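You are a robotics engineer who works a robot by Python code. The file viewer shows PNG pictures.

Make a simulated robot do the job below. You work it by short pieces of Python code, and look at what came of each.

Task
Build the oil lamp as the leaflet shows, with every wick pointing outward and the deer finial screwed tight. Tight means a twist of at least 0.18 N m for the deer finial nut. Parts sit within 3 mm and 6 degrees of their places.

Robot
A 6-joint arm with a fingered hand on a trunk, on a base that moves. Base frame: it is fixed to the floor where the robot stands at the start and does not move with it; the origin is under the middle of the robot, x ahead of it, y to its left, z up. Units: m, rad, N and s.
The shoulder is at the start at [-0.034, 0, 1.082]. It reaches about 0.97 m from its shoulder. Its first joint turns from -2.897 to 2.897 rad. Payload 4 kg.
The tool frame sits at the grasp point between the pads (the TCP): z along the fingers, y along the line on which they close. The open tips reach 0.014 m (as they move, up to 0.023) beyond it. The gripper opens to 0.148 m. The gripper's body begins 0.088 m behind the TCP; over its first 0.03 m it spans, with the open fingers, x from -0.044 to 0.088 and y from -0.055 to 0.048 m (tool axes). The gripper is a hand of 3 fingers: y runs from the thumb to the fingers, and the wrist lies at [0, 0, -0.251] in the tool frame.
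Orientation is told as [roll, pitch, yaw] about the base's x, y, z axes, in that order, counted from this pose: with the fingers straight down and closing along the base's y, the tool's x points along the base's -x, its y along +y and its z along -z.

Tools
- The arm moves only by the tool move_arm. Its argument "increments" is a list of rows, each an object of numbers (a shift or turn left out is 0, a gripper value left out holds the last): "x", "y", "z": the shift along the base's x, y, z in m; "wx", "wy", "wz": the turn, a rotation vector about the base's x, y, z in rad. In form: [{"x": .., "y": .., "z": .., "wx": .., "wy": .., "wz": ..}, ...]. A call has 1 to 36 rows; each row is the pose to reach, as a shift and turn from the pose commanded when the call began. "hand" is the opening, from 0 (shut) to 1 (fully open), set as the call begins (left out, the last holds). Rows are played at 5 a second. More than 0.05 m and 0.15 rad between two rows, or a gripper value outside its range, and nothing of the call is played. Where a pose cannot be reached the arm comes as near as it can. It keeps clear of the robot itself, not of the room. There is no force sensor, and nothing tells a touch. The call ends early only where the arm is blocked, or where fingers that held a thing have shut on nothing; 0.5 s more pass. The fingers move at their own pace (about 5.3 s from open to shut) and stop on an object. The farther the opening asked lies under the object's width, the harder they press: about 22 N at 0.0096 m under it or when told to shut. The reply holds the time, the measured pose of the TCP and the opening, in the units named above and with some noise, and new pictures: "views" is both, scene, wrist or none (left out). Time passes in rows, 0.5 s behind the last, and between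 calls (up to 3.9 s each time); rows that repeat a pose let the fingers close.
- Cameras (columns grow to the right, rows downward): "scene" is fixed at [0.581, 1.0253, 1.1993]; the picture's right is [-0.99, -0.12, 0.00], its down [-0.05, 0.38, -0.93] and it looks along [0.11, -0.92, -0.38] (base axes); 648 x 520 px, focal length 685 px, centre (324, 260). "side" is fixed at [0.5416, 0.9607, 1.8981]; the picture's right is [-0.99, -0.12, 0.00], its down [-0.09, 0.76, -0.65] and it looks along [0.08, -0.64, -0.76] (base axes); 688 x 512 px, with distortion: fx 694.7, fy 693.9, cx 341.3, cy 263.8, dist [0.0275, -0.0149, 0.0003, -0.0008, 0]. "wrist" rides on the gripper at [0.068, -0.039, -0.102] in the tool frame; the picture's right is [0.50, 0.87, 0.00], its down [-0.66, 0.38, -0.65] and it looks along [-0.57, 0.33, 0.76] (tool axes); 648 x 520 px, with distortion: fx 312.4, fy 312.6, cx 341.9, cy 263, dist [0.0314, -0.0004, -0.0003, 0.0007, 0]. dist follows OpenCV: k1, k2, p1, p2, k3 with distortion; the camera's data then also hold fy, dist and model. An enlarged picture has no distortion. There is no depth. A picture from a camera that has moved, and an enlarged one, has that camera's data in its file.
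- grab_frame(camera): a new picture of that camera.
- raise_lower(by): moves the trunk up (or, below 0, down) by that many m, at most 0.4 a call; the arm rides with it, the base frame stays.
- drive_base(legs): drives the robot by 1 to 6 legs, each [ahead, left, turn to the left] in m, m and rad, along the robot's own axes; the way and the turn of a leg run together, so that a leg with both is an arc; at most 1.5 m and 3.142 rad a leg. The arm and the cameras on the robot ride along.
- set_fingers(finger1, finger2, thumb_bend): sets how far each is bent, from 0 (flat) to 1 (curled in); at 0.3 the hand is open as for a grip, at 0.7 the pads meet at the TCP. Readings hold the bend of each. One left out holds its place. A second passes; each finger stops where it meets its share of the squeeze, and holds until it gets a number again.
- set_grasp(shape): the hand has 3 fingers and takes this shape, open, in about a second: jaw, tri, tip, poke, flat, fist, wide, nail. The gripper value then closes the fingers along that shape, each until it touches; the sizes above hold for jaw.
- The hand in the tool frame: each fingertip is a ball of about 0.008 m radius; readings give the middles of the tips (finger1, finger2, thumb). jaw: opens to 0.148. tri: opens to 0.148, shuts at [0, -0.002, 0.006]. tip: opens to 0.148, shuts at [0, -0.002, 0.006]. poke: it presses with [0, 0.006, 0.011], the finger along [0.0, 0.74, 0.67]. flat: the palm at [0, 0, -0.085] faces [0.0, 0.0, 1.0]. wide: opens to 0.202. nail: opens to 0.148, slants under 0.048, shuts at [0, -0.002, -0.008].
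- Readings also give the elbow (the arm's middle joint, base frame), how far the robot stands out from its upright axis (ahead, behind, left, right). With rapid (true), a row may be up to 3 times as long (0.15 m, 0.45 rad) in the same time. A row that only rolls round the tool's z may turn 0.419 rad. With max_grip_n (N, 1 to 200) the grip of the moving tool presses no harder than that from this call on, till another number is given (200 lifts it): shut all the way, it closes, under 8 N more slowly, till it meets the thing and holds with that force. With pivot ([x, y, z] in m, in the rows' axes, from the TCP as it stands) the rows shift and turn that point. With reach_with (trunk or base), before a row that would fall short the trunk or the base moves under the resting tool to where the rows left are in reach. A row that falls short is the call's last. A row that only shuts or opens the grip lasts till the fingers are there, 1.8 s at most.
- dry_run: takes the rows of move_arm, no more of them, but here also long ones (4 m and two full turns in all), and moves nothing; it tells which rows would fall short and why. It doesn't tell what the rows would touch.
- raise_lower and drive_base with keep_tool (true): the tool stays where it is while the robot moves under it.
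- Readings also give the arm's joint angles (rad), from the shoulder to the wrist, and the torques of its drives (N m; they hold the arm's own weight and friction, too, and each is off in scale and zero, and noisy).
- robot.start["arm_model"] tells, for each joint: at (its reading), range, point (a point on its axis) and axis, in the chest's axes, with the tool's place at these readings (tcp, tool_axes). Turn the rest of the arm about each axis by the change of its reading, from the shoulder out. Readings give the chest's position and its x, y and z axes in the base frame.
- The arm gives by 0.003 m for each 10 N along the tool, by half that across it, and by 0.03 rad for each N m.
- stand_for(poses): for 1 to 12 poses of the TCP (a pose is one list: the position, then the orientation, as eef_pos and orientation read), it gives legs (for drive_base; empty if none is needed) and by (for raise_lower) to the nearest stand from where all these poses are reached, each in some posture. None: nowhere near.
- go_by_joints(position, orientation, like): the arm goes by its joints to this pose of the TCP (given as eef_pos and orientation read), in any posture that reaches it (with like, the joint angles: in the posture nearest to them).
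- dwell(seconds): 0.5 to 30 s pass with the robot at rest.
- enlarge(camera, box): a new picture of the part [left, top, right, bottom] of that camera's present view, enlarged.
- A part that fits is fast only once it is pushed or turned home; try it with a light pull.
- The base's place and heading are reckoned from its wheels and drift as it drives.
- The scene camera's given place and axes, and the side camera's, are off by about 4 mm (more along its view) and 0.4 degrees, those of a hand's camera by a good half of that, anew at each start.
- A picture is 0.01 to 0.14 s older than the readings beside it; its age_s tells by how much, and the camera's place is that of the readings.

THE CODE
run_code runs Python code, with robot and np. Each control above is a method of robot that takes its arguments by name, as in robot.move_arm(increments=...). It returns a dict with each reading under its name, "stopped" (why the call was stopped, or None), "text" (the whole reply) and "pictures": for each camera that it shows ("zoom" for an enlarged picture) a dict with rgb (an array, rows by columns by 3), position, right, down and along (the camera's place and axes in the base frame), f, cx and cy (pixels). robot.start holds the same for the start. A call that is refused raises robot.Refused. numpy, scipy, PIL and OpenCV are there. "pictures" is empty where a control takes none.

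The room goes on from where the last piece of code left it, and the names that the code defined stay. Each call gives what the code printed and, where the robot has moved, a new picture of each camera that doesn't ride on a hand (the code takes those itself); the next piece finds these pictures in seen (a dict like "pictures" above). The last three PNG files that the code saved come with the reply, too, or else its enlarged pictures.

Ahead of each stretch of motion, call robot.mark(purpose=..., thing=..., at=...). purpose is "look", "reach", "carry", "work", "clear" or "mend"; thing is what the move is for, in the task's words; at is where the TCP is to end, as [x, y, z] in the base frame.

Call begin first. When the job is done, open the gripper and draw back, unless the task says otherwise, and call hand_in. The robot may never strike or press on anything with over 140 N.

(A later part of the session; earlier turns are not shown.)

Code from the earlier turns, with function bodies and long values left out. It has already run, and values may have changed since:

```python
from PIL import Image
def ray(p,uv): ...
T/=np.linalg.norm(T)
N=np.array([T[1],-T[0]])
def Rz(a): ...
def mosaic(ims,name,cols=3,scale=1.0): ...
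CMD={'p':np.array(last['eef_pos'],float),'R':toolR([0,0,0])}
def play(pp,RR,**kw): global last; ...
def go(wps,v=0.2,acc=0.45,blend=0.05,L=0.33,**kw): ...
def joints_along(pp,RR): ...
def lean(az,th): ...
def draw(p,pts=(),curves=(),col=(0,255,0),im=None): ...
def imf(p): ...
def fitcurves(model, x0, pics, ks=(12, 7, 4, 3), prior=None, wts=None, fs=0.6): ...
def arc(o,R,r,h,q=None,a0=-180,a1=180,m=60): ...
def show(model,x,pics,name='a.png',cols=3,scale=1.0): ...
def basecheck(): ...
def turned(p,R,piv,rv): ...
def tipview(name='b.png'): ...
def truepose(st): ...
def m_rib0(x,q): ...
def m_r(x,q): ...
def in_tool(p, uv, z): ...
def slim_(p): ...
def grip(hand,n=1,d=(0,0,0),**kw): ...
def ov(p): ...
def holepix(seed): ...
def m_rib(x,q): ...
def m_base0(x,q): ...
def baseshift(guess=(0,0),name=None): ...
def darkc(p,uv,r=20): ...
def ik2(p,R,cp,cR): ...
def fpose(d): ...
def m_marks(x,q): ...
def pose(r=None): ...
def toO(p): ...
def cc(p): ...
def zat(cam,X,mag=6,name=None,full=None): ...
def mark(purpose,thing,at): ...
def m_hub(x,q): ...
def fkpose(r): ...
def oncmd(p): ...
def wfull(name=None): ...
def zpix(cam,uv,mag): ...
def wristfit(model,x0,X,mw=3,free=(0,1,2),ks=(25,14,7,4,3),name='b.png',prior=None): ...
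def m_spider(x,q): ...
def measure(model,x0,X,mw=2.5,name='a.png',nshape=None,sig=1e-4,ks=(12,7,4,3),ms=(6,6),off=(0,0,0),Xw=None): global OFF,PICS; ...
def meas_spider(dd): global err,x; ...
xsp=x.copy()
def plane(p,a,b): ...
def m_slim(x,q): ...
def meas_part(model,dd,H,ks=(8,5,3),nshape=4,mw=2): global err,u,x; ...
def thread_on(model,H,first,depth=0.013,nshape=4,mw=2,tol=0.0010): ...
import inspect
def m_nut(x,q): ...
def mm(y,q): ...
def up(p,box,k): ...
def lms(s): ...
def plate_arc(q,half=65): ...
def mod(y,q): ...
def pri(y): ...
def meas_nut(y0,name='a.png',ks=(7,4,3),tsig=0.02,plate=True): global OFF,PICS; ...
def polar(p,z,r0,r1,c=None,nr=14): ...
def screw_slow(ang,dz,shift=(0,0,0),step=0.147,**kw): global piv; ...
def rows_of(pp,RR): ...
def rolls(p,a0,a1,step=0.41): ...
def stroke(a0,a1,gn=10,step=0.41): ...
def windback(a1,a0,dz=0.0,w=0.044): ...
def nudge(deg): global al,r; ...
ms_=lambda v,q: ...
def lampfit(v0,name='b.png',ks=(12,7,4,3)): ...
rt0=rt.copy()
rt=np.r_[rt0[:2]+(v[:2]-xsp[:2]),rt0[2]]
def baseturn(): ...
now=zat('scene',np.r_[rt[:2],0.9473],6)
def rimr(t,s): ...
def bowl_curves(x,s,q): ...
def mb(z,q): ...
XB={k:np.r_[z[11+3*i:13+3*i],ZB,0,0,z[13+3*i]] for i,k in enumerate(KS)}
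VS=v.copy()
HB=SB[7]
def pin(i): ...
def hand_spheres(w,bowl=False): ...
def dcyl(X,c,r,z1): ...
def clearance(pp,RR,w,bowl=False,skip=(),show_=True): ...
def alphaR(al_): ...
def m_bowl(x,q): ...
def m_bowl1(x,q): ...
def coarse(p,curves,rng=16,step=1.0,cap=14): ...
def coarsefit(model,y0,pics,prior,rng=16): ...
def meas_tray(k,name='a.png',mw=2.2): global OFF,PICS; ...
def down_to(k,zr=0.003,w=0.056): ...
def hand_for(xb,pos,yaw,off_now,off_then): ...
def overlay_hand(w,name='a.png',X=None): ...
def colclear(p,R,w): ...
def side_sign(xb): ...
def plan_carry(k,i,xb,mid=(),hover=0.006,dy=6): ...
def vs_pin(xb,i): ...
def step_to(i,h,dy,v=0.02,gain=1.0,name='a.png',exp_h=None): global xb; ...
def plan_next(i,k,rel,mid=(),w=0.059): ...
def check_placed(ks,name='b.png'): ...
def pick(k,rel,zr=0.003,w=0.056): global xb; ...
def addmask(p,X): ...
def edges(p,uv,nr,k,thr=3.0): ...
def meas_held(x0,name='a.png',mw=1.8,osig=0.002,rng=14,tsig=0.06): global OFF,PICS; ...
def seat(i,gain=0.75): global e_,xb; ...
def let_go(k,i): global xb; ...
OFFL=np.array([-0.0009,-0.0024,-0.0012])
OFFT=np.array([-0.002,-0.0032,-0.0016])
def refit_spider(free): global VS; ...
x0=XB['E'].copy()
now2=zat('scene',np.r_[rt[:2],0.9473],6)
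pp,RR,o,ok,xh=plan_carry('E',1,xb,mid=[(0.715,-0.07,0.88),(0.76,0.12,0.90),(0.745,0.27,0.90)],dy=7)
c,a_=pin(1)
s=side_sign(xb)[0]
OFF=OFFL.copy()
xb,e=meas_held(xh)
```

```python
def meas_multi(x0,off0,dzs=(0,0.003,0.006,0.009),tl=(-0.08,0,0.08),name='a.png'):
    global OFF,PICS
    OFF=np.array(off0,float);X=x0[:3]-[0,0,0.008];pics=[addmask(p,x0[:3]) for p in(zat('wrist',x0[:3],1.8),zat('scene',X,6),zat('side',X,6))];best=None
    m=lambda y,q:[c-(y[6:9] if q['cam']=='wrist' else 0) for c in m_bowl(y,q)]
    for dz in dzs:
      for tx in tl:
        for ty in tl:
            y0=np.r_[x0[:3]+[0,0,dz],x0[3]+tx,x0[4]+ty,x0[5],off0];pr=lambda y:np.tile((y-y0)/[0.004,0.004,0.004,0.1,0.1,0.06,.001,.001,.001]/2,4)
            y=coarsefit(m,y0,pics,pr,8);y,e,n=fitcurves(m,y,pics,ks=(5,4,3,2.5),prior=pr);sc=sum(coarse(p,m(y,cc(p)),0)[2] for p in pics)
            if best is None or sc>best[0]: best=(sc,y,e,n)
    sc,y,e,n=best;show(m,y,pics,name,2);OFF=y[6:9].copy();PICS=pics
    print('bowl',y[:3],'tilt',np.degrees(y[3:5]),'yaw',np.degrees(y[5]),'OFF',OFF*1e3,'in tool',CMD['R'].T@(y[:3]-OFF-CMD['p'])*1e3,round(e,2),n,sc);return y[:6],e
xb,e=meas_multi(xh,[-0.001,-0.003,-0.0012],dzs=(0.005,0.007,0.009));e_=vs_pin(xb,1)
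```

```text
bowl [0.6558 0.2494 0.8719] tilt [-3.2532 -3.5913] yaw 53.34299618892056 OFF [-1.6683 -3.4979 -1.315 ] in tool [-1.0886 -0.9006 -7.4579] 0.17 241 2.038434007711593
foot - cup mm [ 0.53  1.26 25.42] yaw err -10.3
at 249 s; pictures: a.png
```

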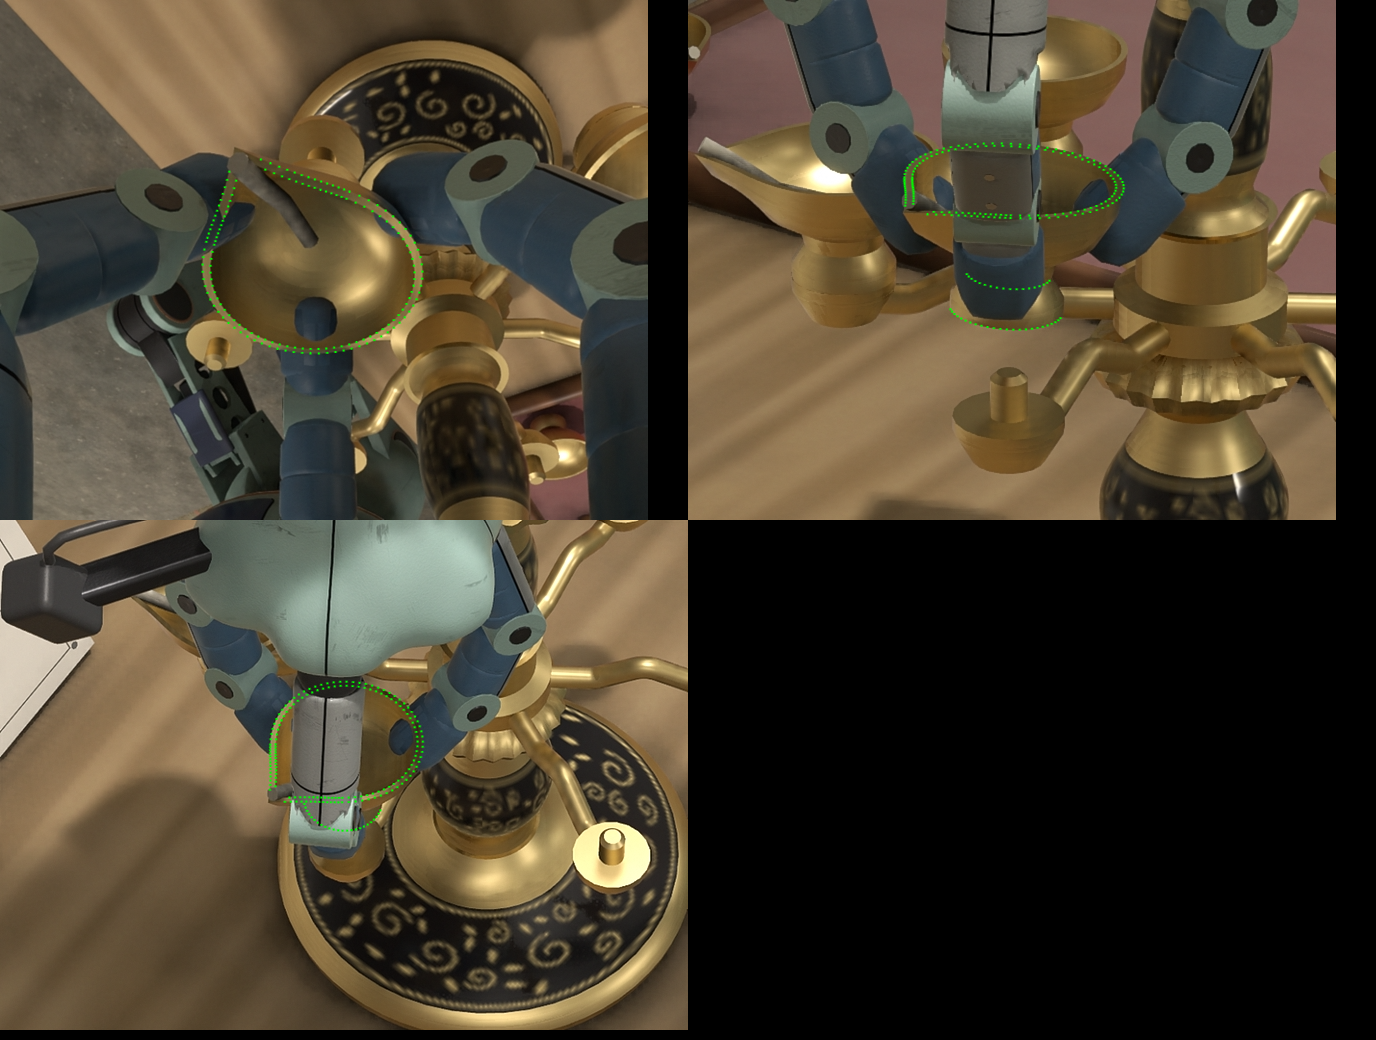

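```python
c,a_=pin(1);s=side_sign(xb)[0];print(side_sign(xb));cl=[]
for w in(0.03,0.055):
  for h in(0,0.008,0.0155):
    cl.append([float(round(1e3*colclear(*hand_for(xb,c+[0,0,h+HB],a_+s*np.radians(dy),OFF,OFFL),w),1)) for dy in(0,2,4,7)]);print(w,h,cl[-1])
assert cl[0][0]>2.5 and cl[2][3]>4
ay=a_+s*np.radians(6);p1,R1=hand_for(xb,c+[0,0,0.0135+HB],ay,OFF,OFF);go([(p1,R1)],v=0.03,L=0.15)
xb,e=meas_multi(np.r_[c+[0,0,0.0135+HB],0,0,ay],OFF,dzs=(0,0.002,0.004),tl=(0,));e_=vs_pin(xb,1)
```

```text
(np.float64(-1.0), np.float64(22.725083287712756))
0.03 0 [8.5, 9.3, 10.3, 11.8]
0.03 0.008 [6.5, 7.5, 8.5, 10.1]
0.03 0.0155 [3.6, 4.8, 6.0, 7.9]
0.055 0 [6.6, 7.6, 8.6, 10.2]
0.055 0.008 [4.3, 5.3, 6.4, 8.3]
0.055 0.0155 [0.9, 2.2, 3.6, 5.8]
t 250.5 stopped None pos [0.6591 0.2505 0.8523] err mm [-0.35 -2.02 -1.59] rot mrad [ 2.5  6.4 -2. ] w 0.0359 bend [0.63, 0.63, 0.6]
   tips [[0.0185, 0.0114, 0.0054], [-0.0201, 0.0107, 0.0049], [-0.0005, -0.0239, 0.0044]] q [0.822, 0.482, 0.0, 1.625, 0.178, 0.953, 1.724] tau [1.54, -17.25, 0.09, -5.5, 0.12, 0.08, -0.03]
bowl [0.6575 0.2497 0.8597] tilt [ 0.0505 -1.1558] yaw 57.712026814233674 OFF [-1.1605 -3.4193 -1.8601] in tool [-1.0681 -0.5667 -7.6535] 0.13 236 1.901594434244902
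foot - cup mm [ 0.54  0.33 13.16] yaw err -6.0
at 251 s; pictures: scene, side, a.png
```

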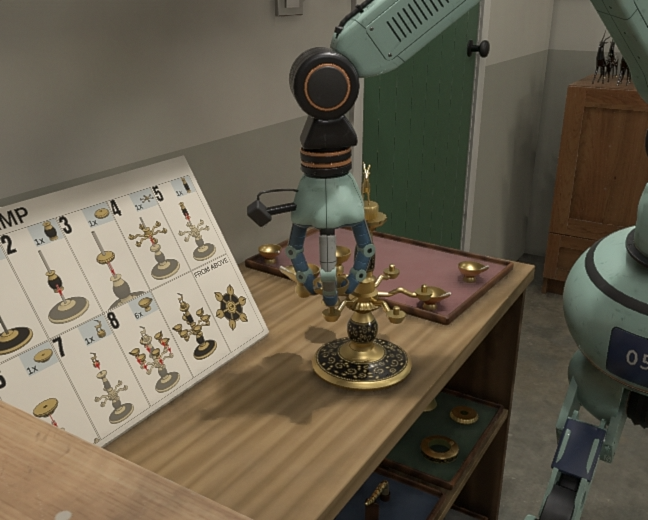

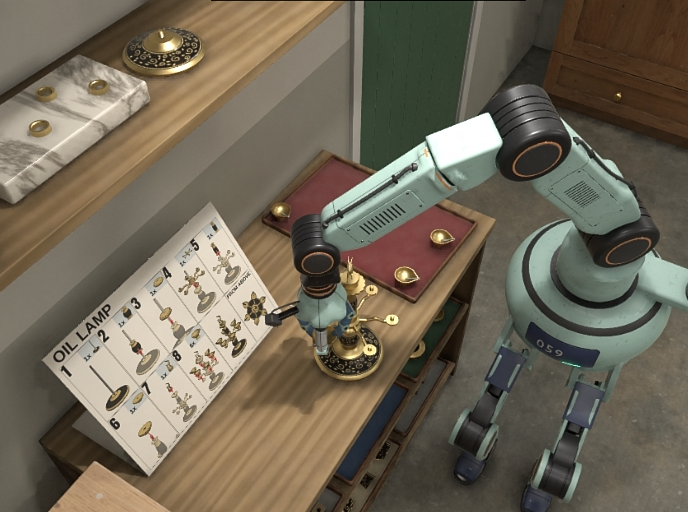

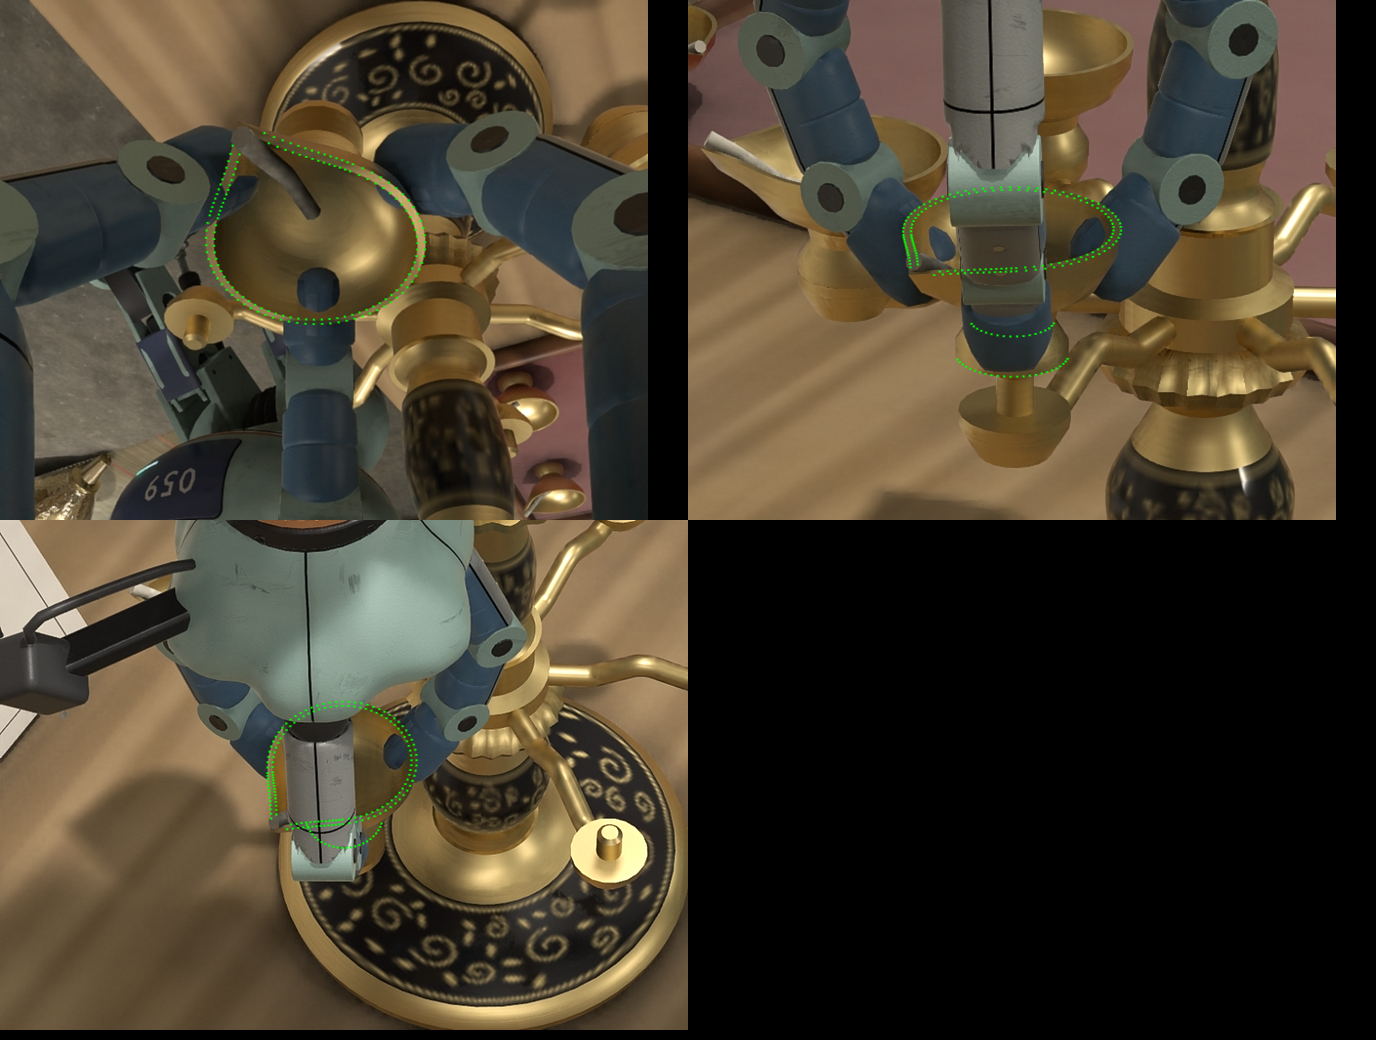

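```python
if seat(1): let_go('E',1)
refit_spider((2,3,4))
```

```text
t 251.6 stopped None pos [0.6584 0.2512 0.8465] err mm [-0.67 -1.54 -1.75] rot mrad [-0.1  2.3 -2.1] w 0.0359 bend [0.63, 0.63, 0.6]
   tips [[0.0185, 0.0114, 0.0054], [-0.0201, 0.0107, 0.0049], [-0.0005, -0.0239, 0.0044]] q [0.806, 0.49, 0.0, 1.62, 0.147, 0.948, 1.716] tau [0.64, -17.23, -0.73, -4.81, -0.05, 0.0, 0.05]
bowl [0.6572 0.251  0.8546] tilt [0.1118 0.1231] yaw 60.01456939130927 OFF [-0.9167 -2.4446 -1.2986] in tool [-1.1169 -0.5121 -7.6729] 0.14 228
foot - cup mm [0.28 0.94 8.08] yaw err -3.7
t 252.5 stopped None pos [0.6589 0.2499 0.839 ] err mm [-0.02 -2.39 -0.97] rot mrad [-2.6 -6.1 -3.1] w 0.0359 bend [0.63, 0.63, 0.6]
   tips [[0.0185, 0.0114, 0.0054], [-0.0201, 0.0107, 0.0049], [0.0002, -0.0228, 0.004]] q [0.803, 0.497, 0.0, 1.635, 0.143, 0.916, 1.651] tau [1.01, -16.48, -0.25, -4.95, -0.1, -0.07, 0.01]
bowl [0.6568 0.2525 0.8481] tilt [-0.0474 -0.057 ] yaw 64.01516584104365 OFF [-1.2802 -0.3681  0.035 ] in tool [-1.0055 -0.4601 -8.0537] 0.16 205
foot - cup mm [-0.07  2.56  1.51] yaw err 0.3
spider moved mm [-0.007   0.0604] deg -0.16148422077559677 0.14 189
at 253 s; pictures: scene, side, a.png
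```

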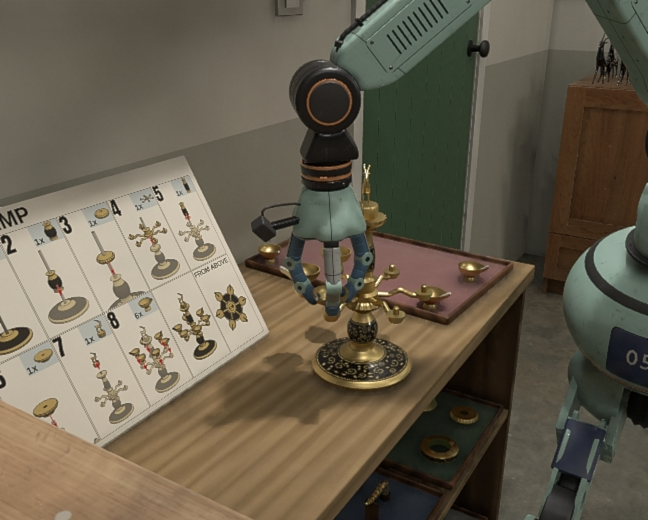

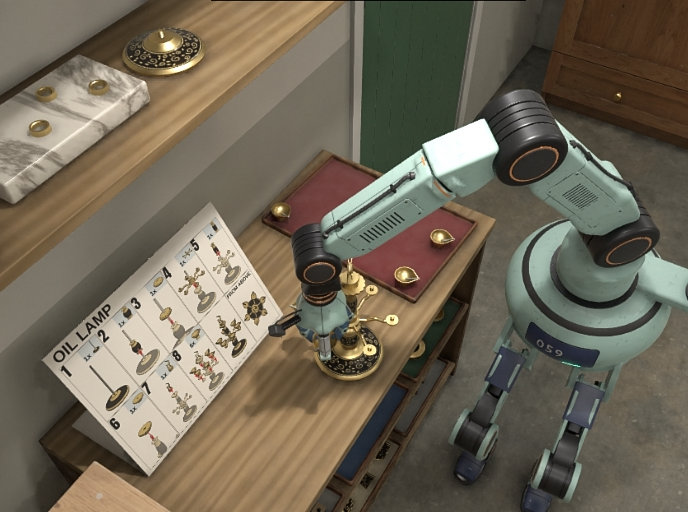

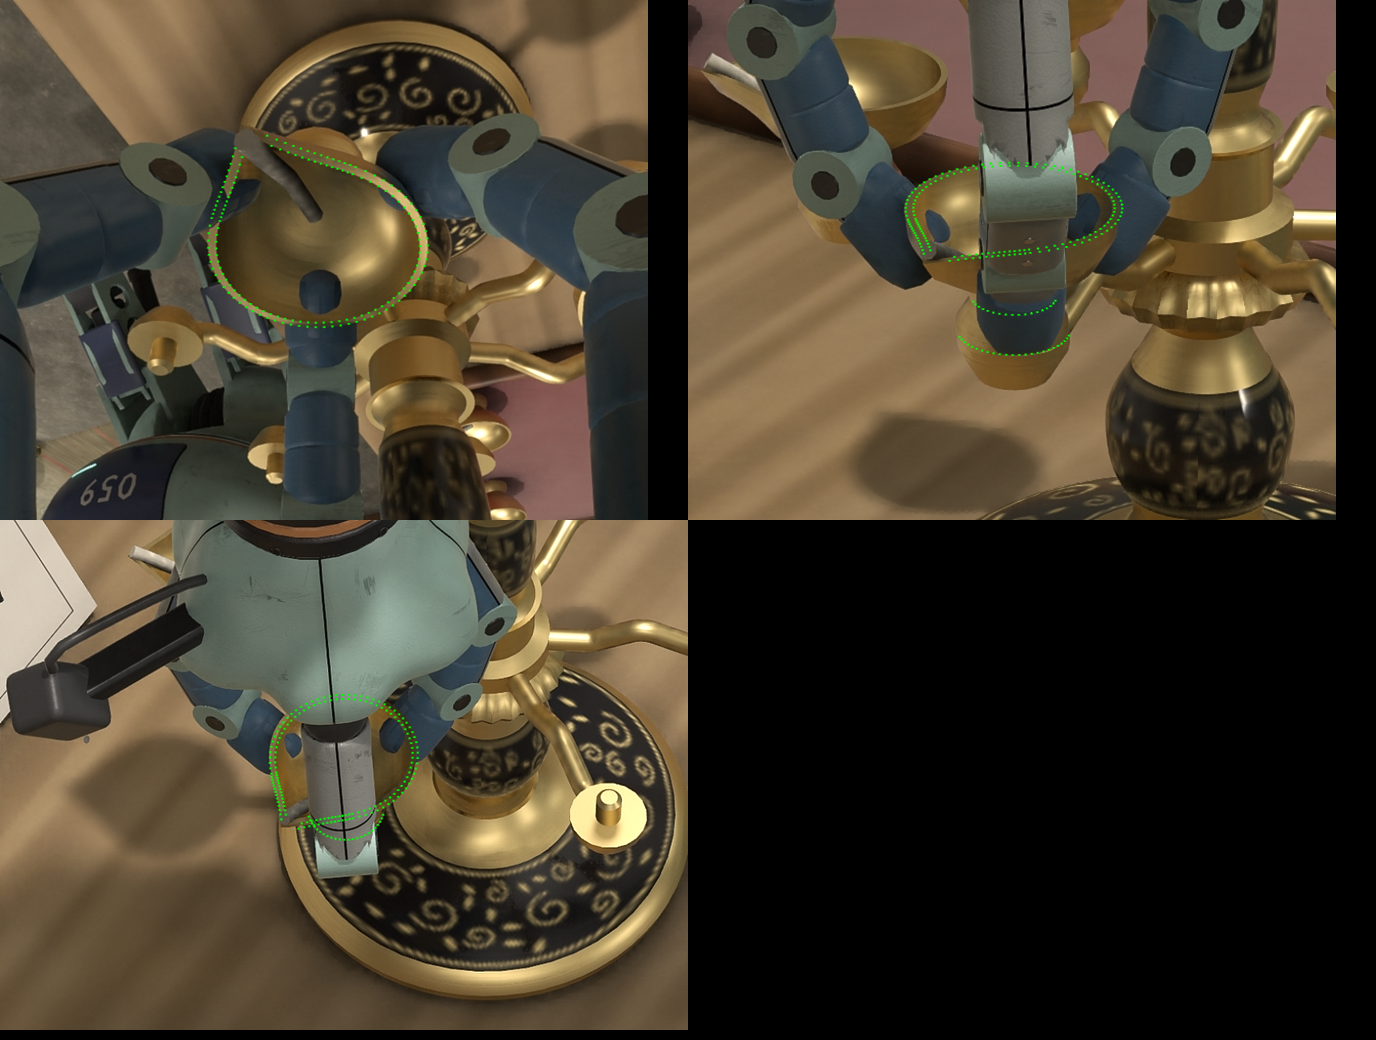

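```python
c,a_=pin(1);xb=np.r_[c+[0,0,HB],0,0,xb[5]];OFF=np.array([-0.0011,-0.0028,-0.0013])
let_go('E',1)
```

```text
t 253.8 stopped None pos [0.6588 0.2499 0.8388] err mm [-0.12 -2.39 -1.17] rot mrad [-2.6 -6.1 -3.1] w 0.0542 bend [0.56, 0.56, 0.55]
   tips [[0.0301, 0.0172, 0.0055], [-0.03, 0.0168, 0.0058], [-0.0002, -0.0356, 0.0058]] q [0.803, 0.497, 0.0, 1.637, 0.143, 0.915, 1.651] tau [1.31, -16.89, -0.02, -5.08, 0.01, 0.03, 0.07]
bowl [0.6574 0.2501 0.8468] tilt [ 0.0832 -0.2699] yaw 63.8055946209113 OFF [-0.7548 -2.7345 -1.4924] in tool [-0.9386 -0.4284 -8.3024] 0.17 397
foot - cup mm [0.27 0.33 0.23] yaw err 0.3
at 254 s; pictures: scene, side, a.png
```

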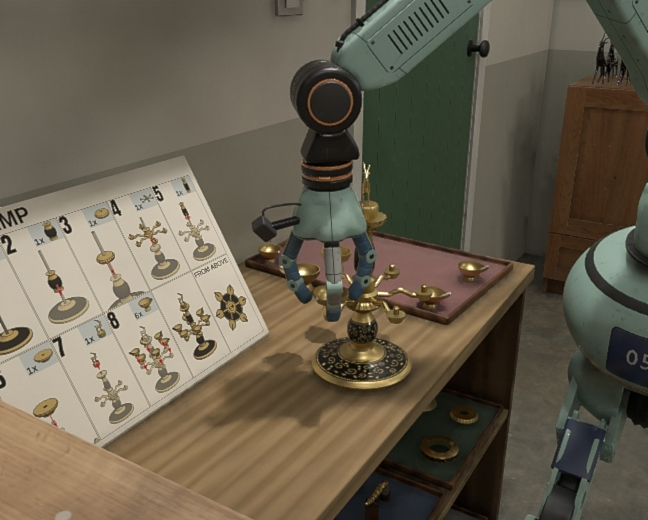

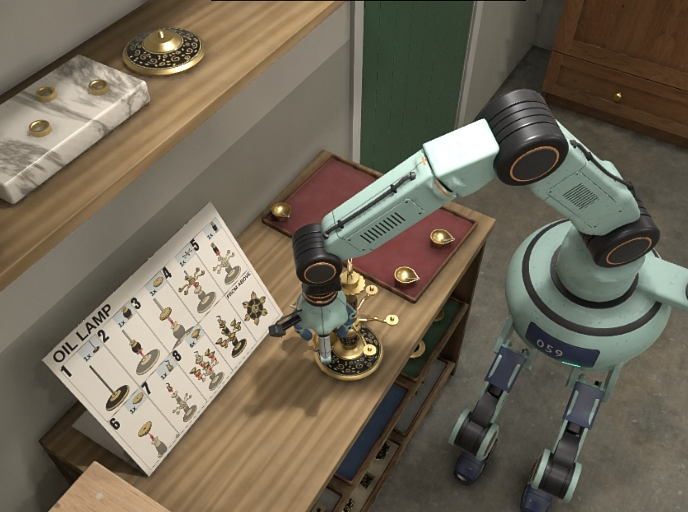

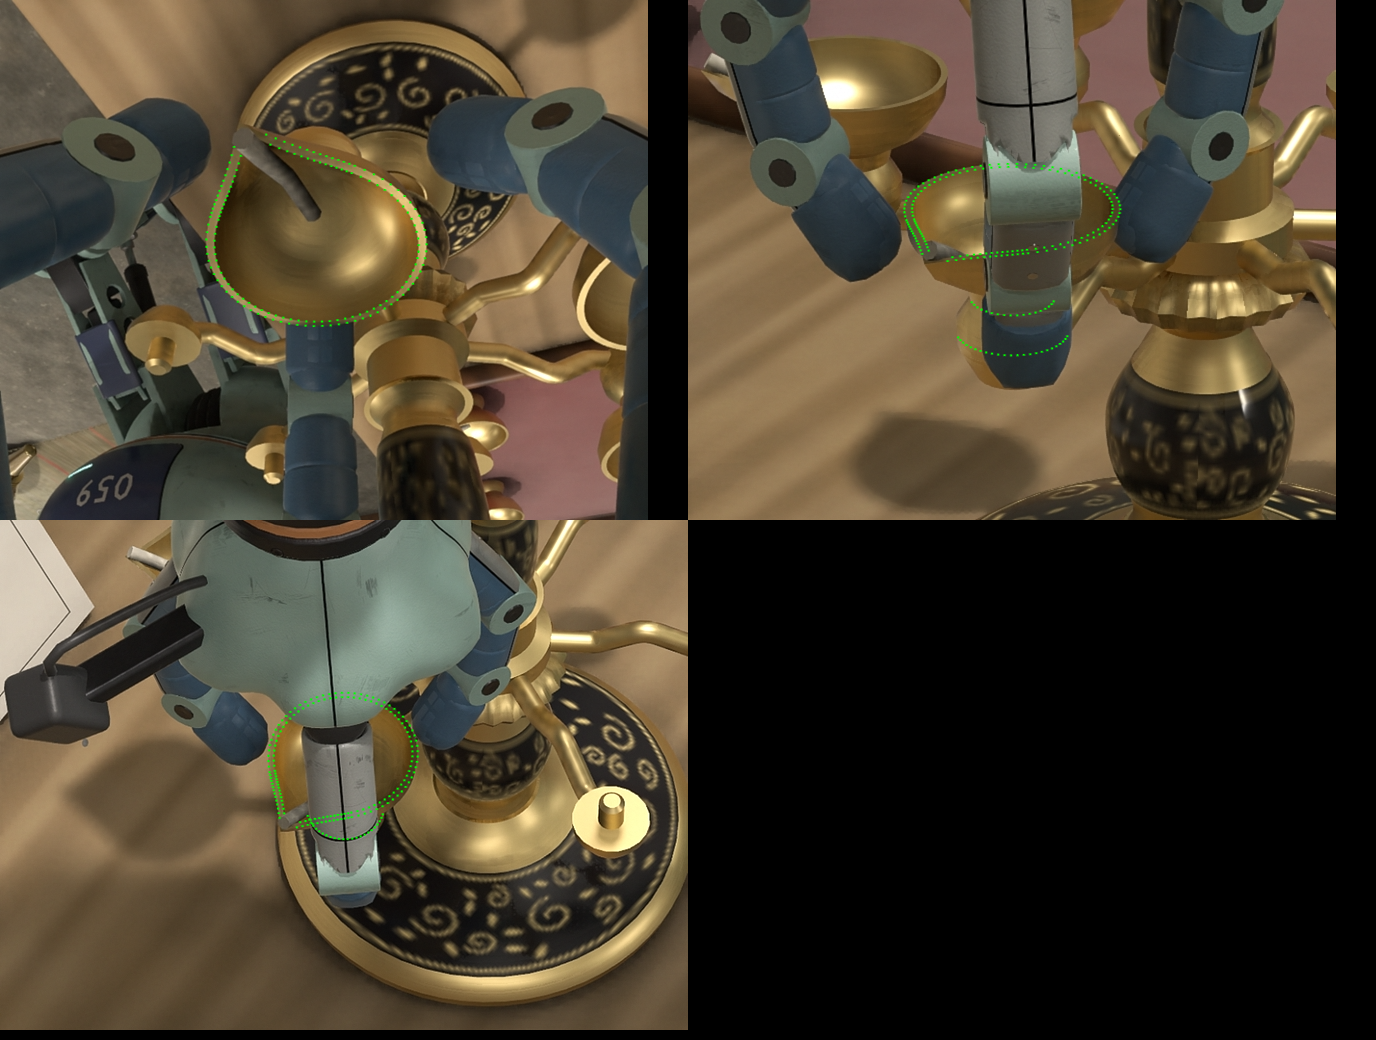

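```python
exec(inspect.getsource(plan_next).replace("b_=XB[k];Rg","p0=np.r_[p0[:2],xb[2]+0.001];b_=XB[k];Rg").replace("(p0+cen+[0,0,0.031],R1,0.05)","(p0+cen+[0,0,0.030],R1,0.05)"))
OFFL=np.array([-0.0012,-0.0027,-0.0013])
pp,RR,o,ok=plan_next(1,'C',-151,mid=[(0.75,0.265,0.90),(0.762,0.10,0.895),(0.77,-0.08,0.86)])
J=joints_along(pp[-1:],RR[-1:]);print(J)
```

```text
23 rows
{'column': (4, 'f2 2.2', 3.25), 'spider': (-4, 'f1 0.0', 0.0), 'wall': (10, 'wrist', 22.0), 'tray': (37, 'f1 0.0', 23.0), 'leaflet': (33, 'f1 2.0', 14.5), 'C': (16, 'th 0.0', 23.0), 'F': (20, 'f1 1.0', 0.25), 'E': (5, 'th 0.0', 0.0)}
every row is in reach
[[ 1.491   1.1749  0.      0.756   0.2094  1.2023 -0.1031  0.    ]]
at 254 s; pictures: scene, side
```

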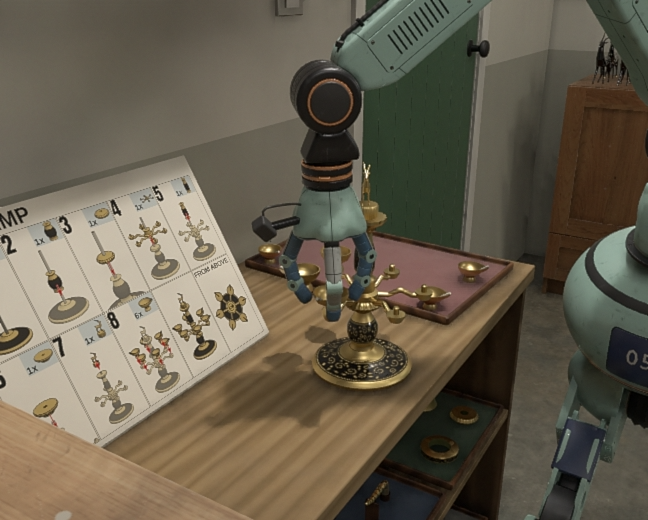

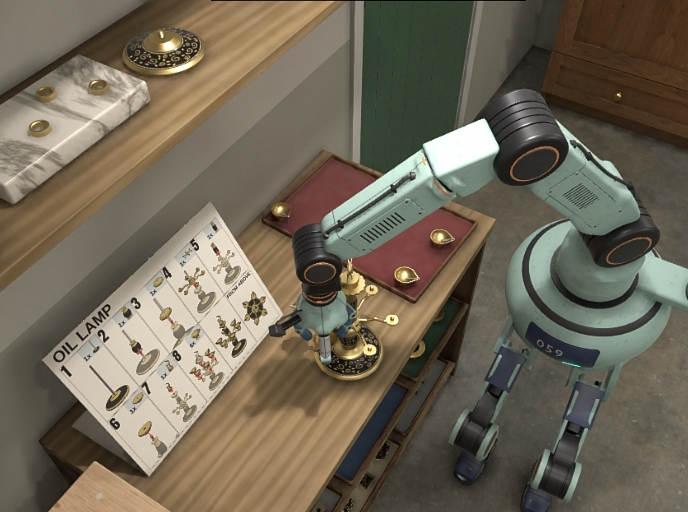

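```python
p=zpix('scene',(289,20),6);q=cc(p);Image.fromarray(np.asarray(p['rgb']).astype(np.uint8)).save('b.png')
qs0=cc(dict(robot.start['pictures']['scene'],cam='scene'))
for uv in[(276,16),(302,14)]:
    o_,d_=ray(qs0,uv);X=o_+d_*(0.8825-o_[:2]@N[:2])/(d_[:2]@N[:2]);print(X,X[:2]@T[:2])
ims=[]
for cam in('scene','side'):
    p=zat(cam,XB['C'][:3],4);ln=np.array([np.r_[0.8825*N[:2]+t*T[:2],0.70] for t in np.linspace(-0.05,0.35,30)]);ims.append(draw(p,[],[ln]))
mosaic(ims,'a.png',2);print(XB['C'][:2]@T[:2],XB['C'][:2]@N[:2])
```

```text
[ 0.8243 -0.32    1.15  ] 0.055863155953692054
[ 0.7867 -0.4012  1.1509] -0.03362385062430579
0.18271265258760308 0.8201475271724451
at 254 s; pictures: b.png, a.png
```

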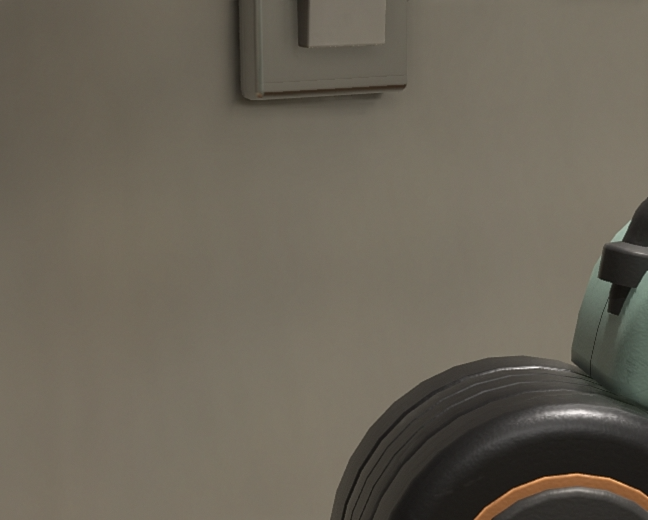

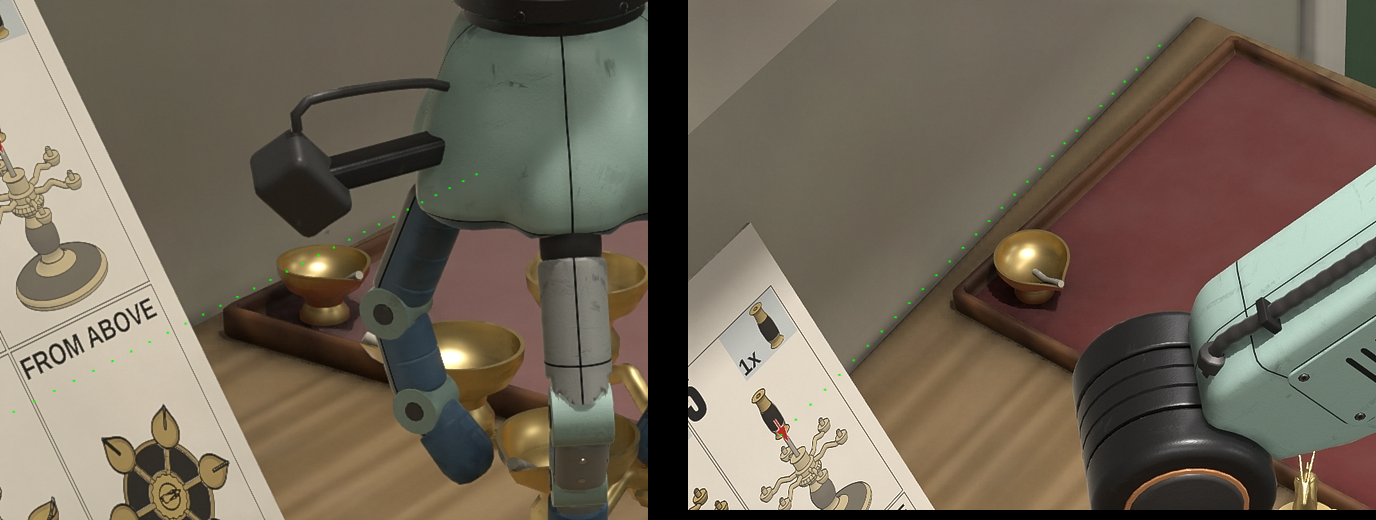

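```python
mark('reach','bowl',pp[-1]-[0,0,0.027]);r=play(pp,RR,hand=0.058/0.148);OFF=OFFT.copy()
meas_tray('C');check_placed([('D',5),('F',0),('E',1)],None)
```

```text
t 258.8 stopped None pos [ 0.8231 -0.1768  0.765 ] err mm [ 0.09 -1.29 -2.24] rot mrad [ 1.6  1.6 -5.3] w 0.0577 bend [0.54, 0.54, 0.54]
   tips [[0.0315, 0.0185, 0.0057], [-0.0314, 0.0182, 0.0061], [-0.0002, -0.0373, 0.005]] q [1.504, 1.185, 0.0, 0.742, 0.209, 1.211, -0.098] tau [3.44, -23.46, -0.15, -5.45, 0.02, 0.06, 0.0]
C [ 0.821  -0.1788  0.7356  0.      0.      2.33  ] 133.50174254985603 OFF [-1.0168 -2.2848 -2.6641] in tool [-1.2507 -0.6312 28.9359] 0.13 509
D tilt [0. 0.] 0.13 foot - cup mm [-0.25 -0.42  0.03] yaw err 1.7
F tilt [ 0.  -0.1] 0.15 foot - cup mm [-0.17 -0.25  0.08] yaw err 0.5
E tilt [-0. -0.] 0.13 foot - cup mm [0.35 0.12 0.17] yaw err 0.2
at 259 s; pictures: scene, side, a.png
```

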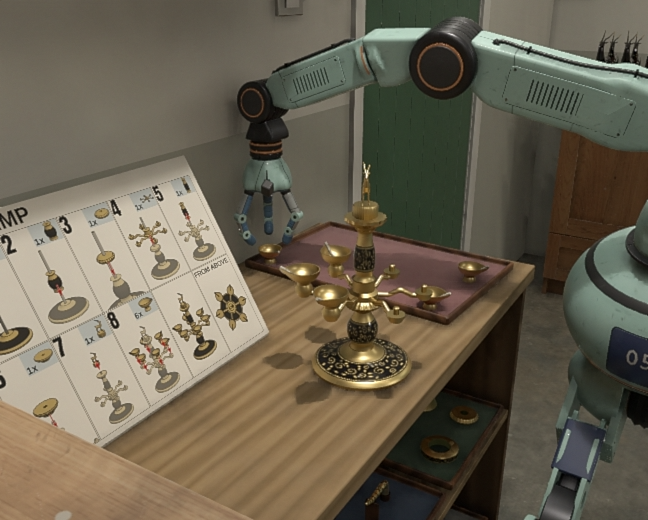

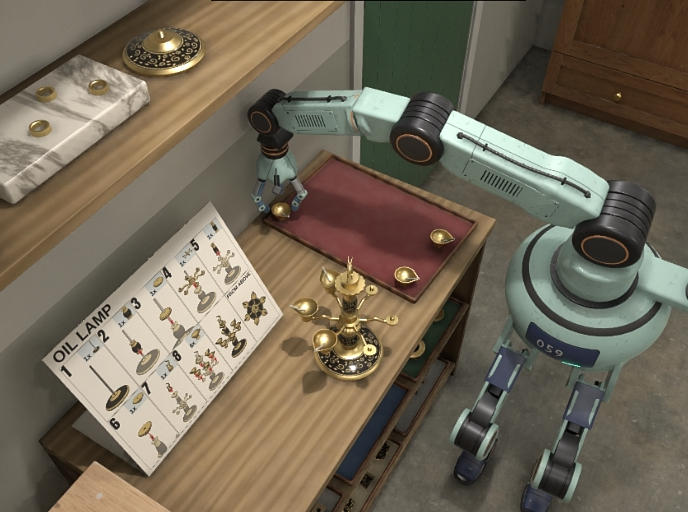

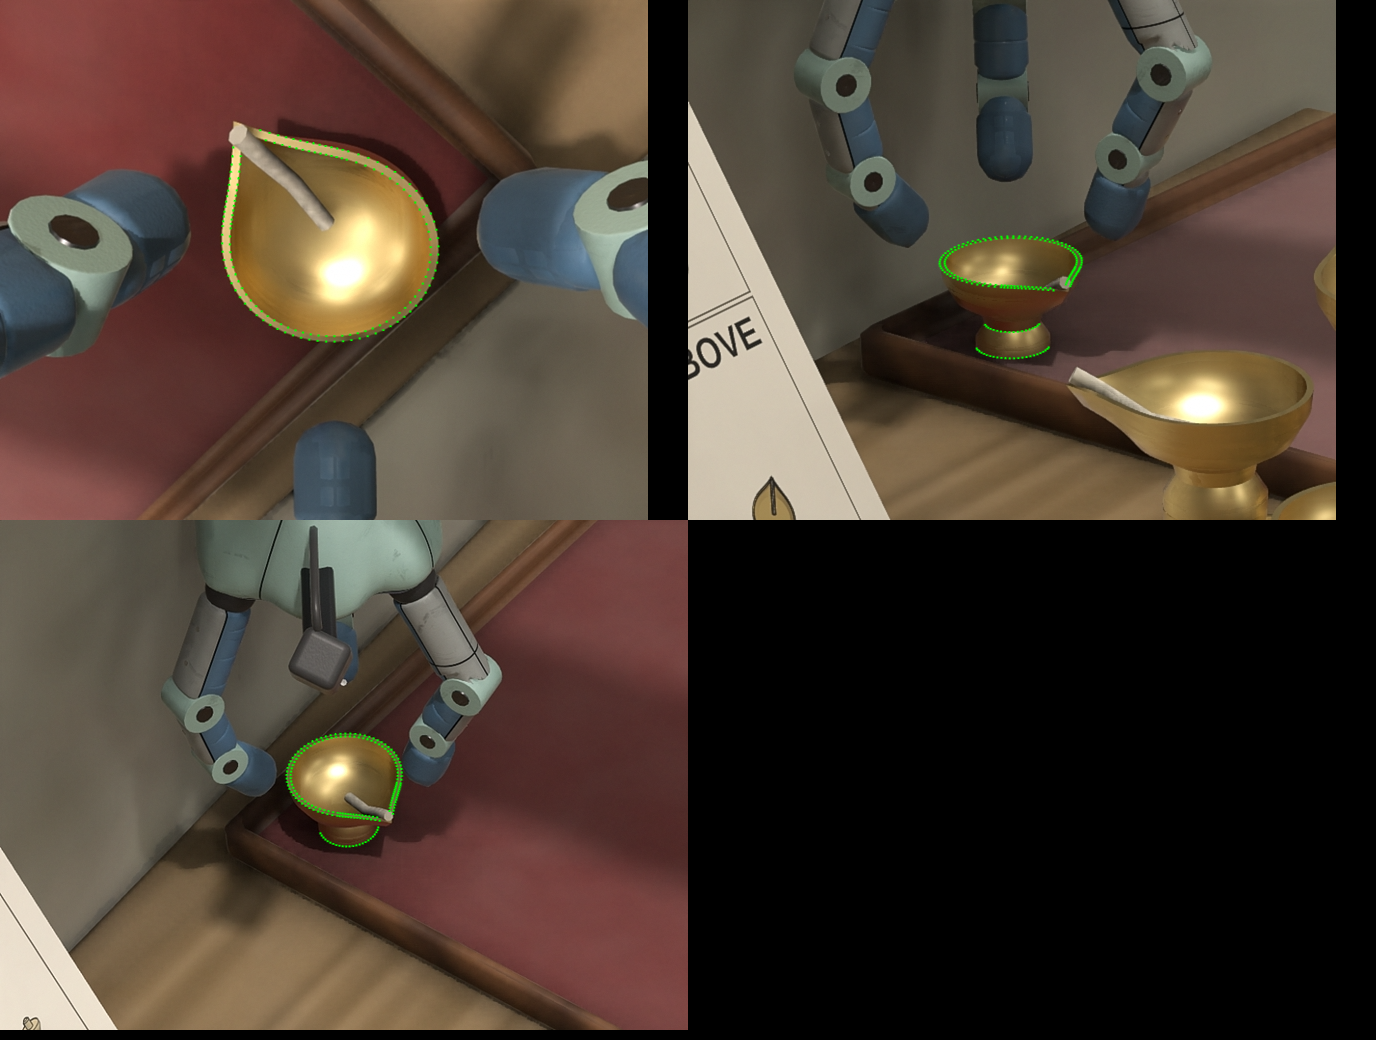

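```python
def pick(k,rel,zr=0.0032,w=0.056,wc=0.036):
    global xb
    b_=XB[k];Rg=lean(np.degrees(b_[5])+rel,0);sp=Rg.T@Rz(b_[5])[:,0];F=np.array([[0.866,0.5,0],[-0.866,0.5,0],[0,-1,0]]);f=F[(F@sp).argmax()]
    want=np.array([-0.0004,0.0005,zr])-0.0009*f;off=0.6*OFF+0.4*OFFT
    go([(b_[:3]-off-Rg@want,Rg)],v=0.045,hand=w/0.148);e=meas_tray(k,mw=1.8)
    dv=CMD['R'].T@(XB[k][:3]-OFF-CMD['p'])-want;print('off wanted mm',dv*1e3)
    if np.linalg.norm(dv[:2])>0.0025 or abs(dv[2])>0.0025 or e>0.45: print('NOT CLOSED');return False
    if abs(dv[2])>0.001: grip(wc/0.148,4,d=(0,0,-0.8*dv[2]),max_grip_n=6)
    else: grip(wc/0.148,1,max_grip_n=6)
    x0=XB[k].copy();x0[2]+=0.0012;x0[5]+=0.07*side_sign(x0)[0];xb,e=meas_held(x0,osig=0.0008);return True
pick('C',-151)
```

```text
t 260.0 stopped None pos [ 0.8202 -0.1774  0.7386] err mm [-1.   -2.   -2.48] rot mrad [ 1.2  3.8 -4.3] w 0.0559 bend [0.55, 0.55, 0.55]
   tips [[0.0313, 0.0181, 0.0065], [-0.0314, 0.0183, 0.0059], [-0.0003, -0.0357, 0.0061]] q [1.499, 1.208, 0.0, 0.773, 0.215, 1.157, -0.113] tau [2.75, -22.43, -0.09, -5.64, -0.04, 0.15, 0.07]
C [ 0.821  -0.1788  0.7356  0.      0.      2.3284] 133.40596891371058 OFF [-2.6241 -3.1451 -3.503 ] in tool [0.4554 2.3739 1.9355] 0.13 481
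off wanted mm [ 0.8554  0.9739 -1.2645]
t 260.9 stopped None pos [ 0.8198 -0.1776  0.739 ] err mm [-1.39 -2.2  -3.09] rot mrad [ 1.2  3.8 -4.3] w 0.0395 bend [0.6, 0.6, 0.59]
   tips [[0.0225, 0.0131, 0.0049], [-0.0233, 0.0125, 0.0056], [-0.0002, -0.0254, 0.0054]] q [1.499, 1.21, 0.0, 0.77, 0.215, 1.161, -0.112] tau [2.67, -23.16, -0.49, -5.49, -0.01, 0.09, 0.04]
bowl [ 0.8187 -0.1793  0.7372] tilt [-3.1355  0.0615] yaw 131.98118341093934 OFF [-2.056  -3.053  -3.4433] in tool [-0.9763 -0.216   1.4091] 0.16 325
at 261 s; pictures: scene, side, a.png
```

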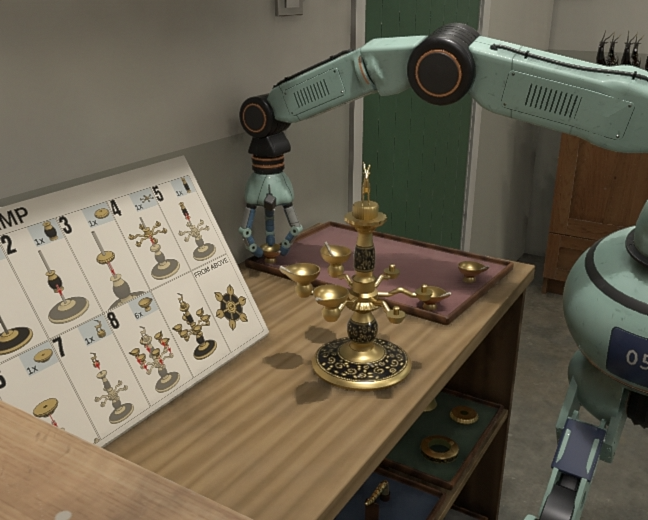

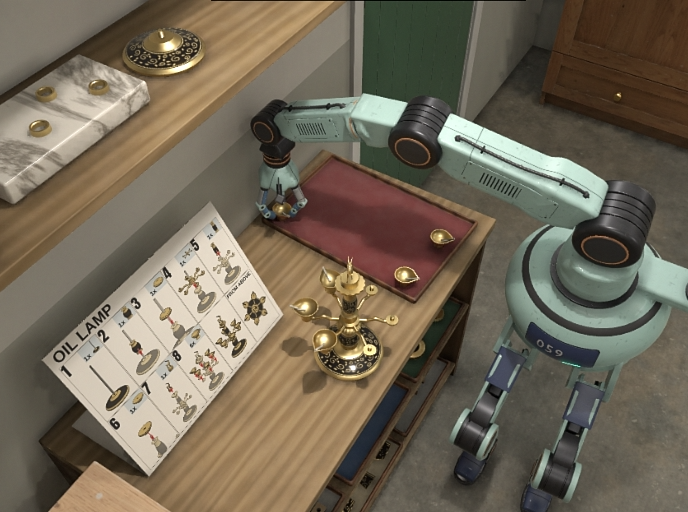

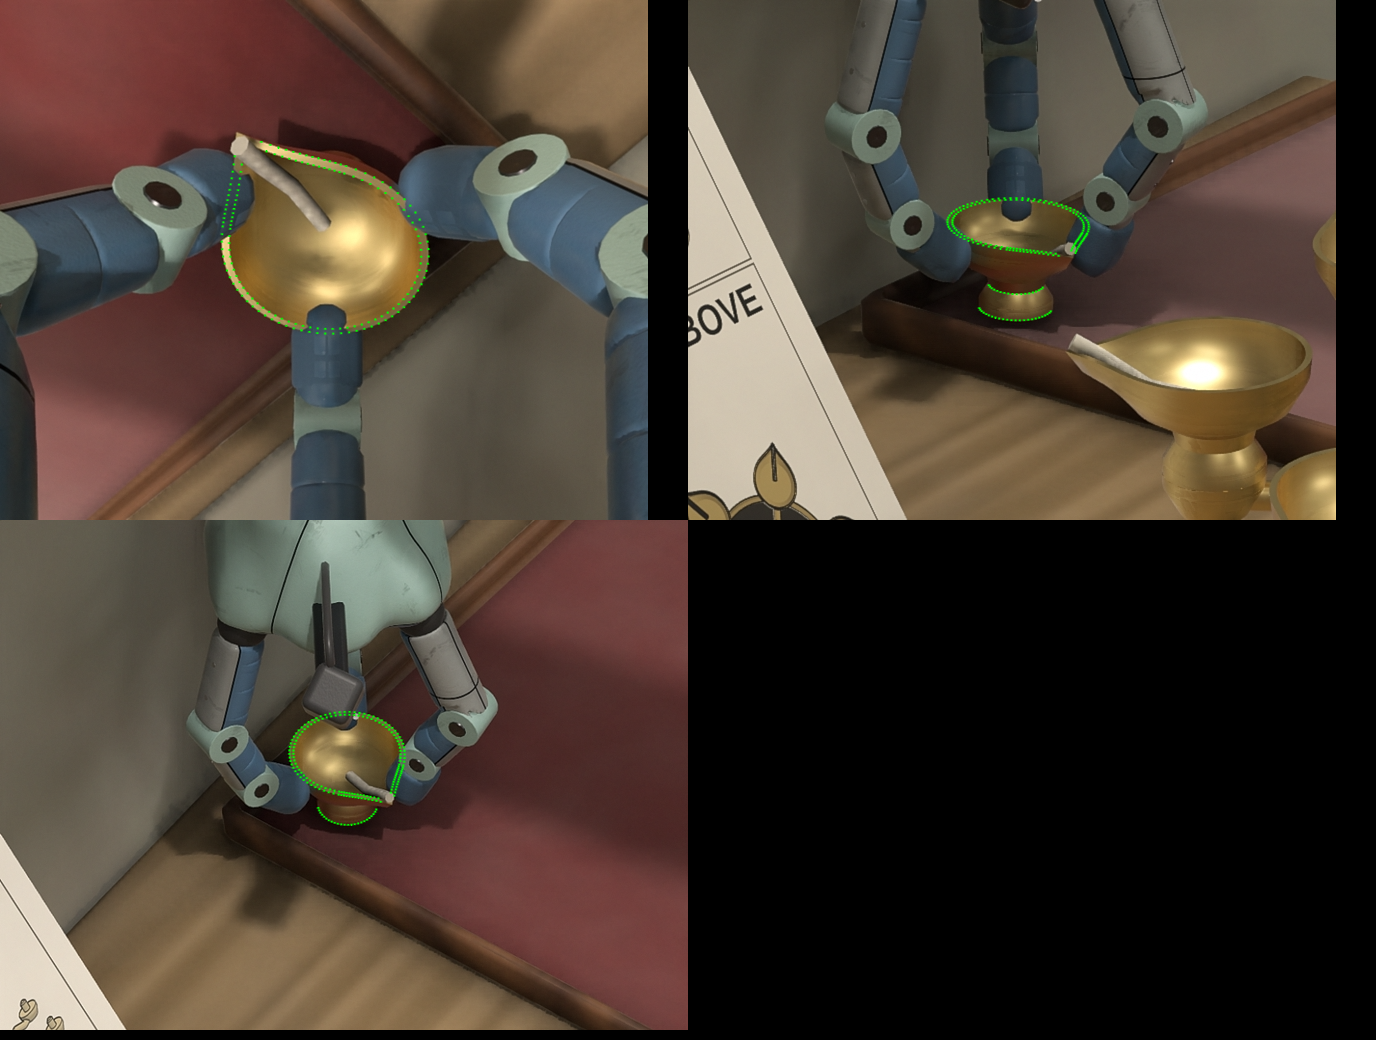

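```python
refit_spider((2,3,4))
def carry(k,i,mid,dy=6):
    global xb,e_,OFF
    pp,RR,o,ok,xh=plan_carry(k,i,xb,mid=mid,dy=dy);c,a_=pin(i);s=side_sign(xb)[0]
    print('seated, open:',round(1e3*colclear(*hand_for(xb,c+[0,0,HB],a_,OFF,OFFL),0.055),1))
    assert ok and o['column'][0]>0.004 and min([c[0] for k_,c in o.items() if k_ not in('tray','spider','column')])>0.007
    mark('carry','bowl',pp[-1]-[0,0,0.0155]);play(pp,RR)
    xb,e=meas_multi(xh,OFFL,dzs=(0,0.002,0.004),tl=(0,));e_=vs_pin(xb,i)
carry('C',4,[(0.73,-0.12,0.86),(0.61,-0.01,0.89)])
```

```text
spider moved mm [-0.0038 -0.0871] deg 0.020129328188216347 0.11 204
24 rows (np.float64(-1.0), np.float64(29.4787130802559))
{'column': (6, 'body', 24.0), 'spider': (3, 'foot', 24.0), 'wall': (12, 'wrist', 0.0), 'tray': (-5, 'foot', 0.0), 'D': (27, 'f2 0.6', 24.0)}
every row is in reach
seated, open: 4.5
t 266.2 stopped None pos [0.5853 0.1047 0.8633] err mm [ 1.   -1.55 -1.44] rot mrad [ 2.5 -0.7 -1.9] w 0.0387 bend [0.61, 0.6, 0.59]
   tips [[0.0225, 0.0119, 0.004], [-0.0239, 0.0125, 0.0046], [-0.0002, -0.0254, 0.0054]] q [1.065, 0.244, 0.0, 2.07, 0.182, 0.731, -1.564] tau [0.38, -12.51, -0.13, -4.21, -0.03, -0.05, 0.04]
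bowl [0.5845 0.1032 0.8605] tilt [1.6437 0.0105] yaw 235.37904545614174 OFF [-1.2745 -2.6295 -3.7932] in tool [-1.4743 -0.2729  0.4777] 0.16 358 3.1230357990424613
foot - cup mm [-0.42  0.04 13.96] yaw err -8.2
at 266 s; pictures: scene, side, a.png
```

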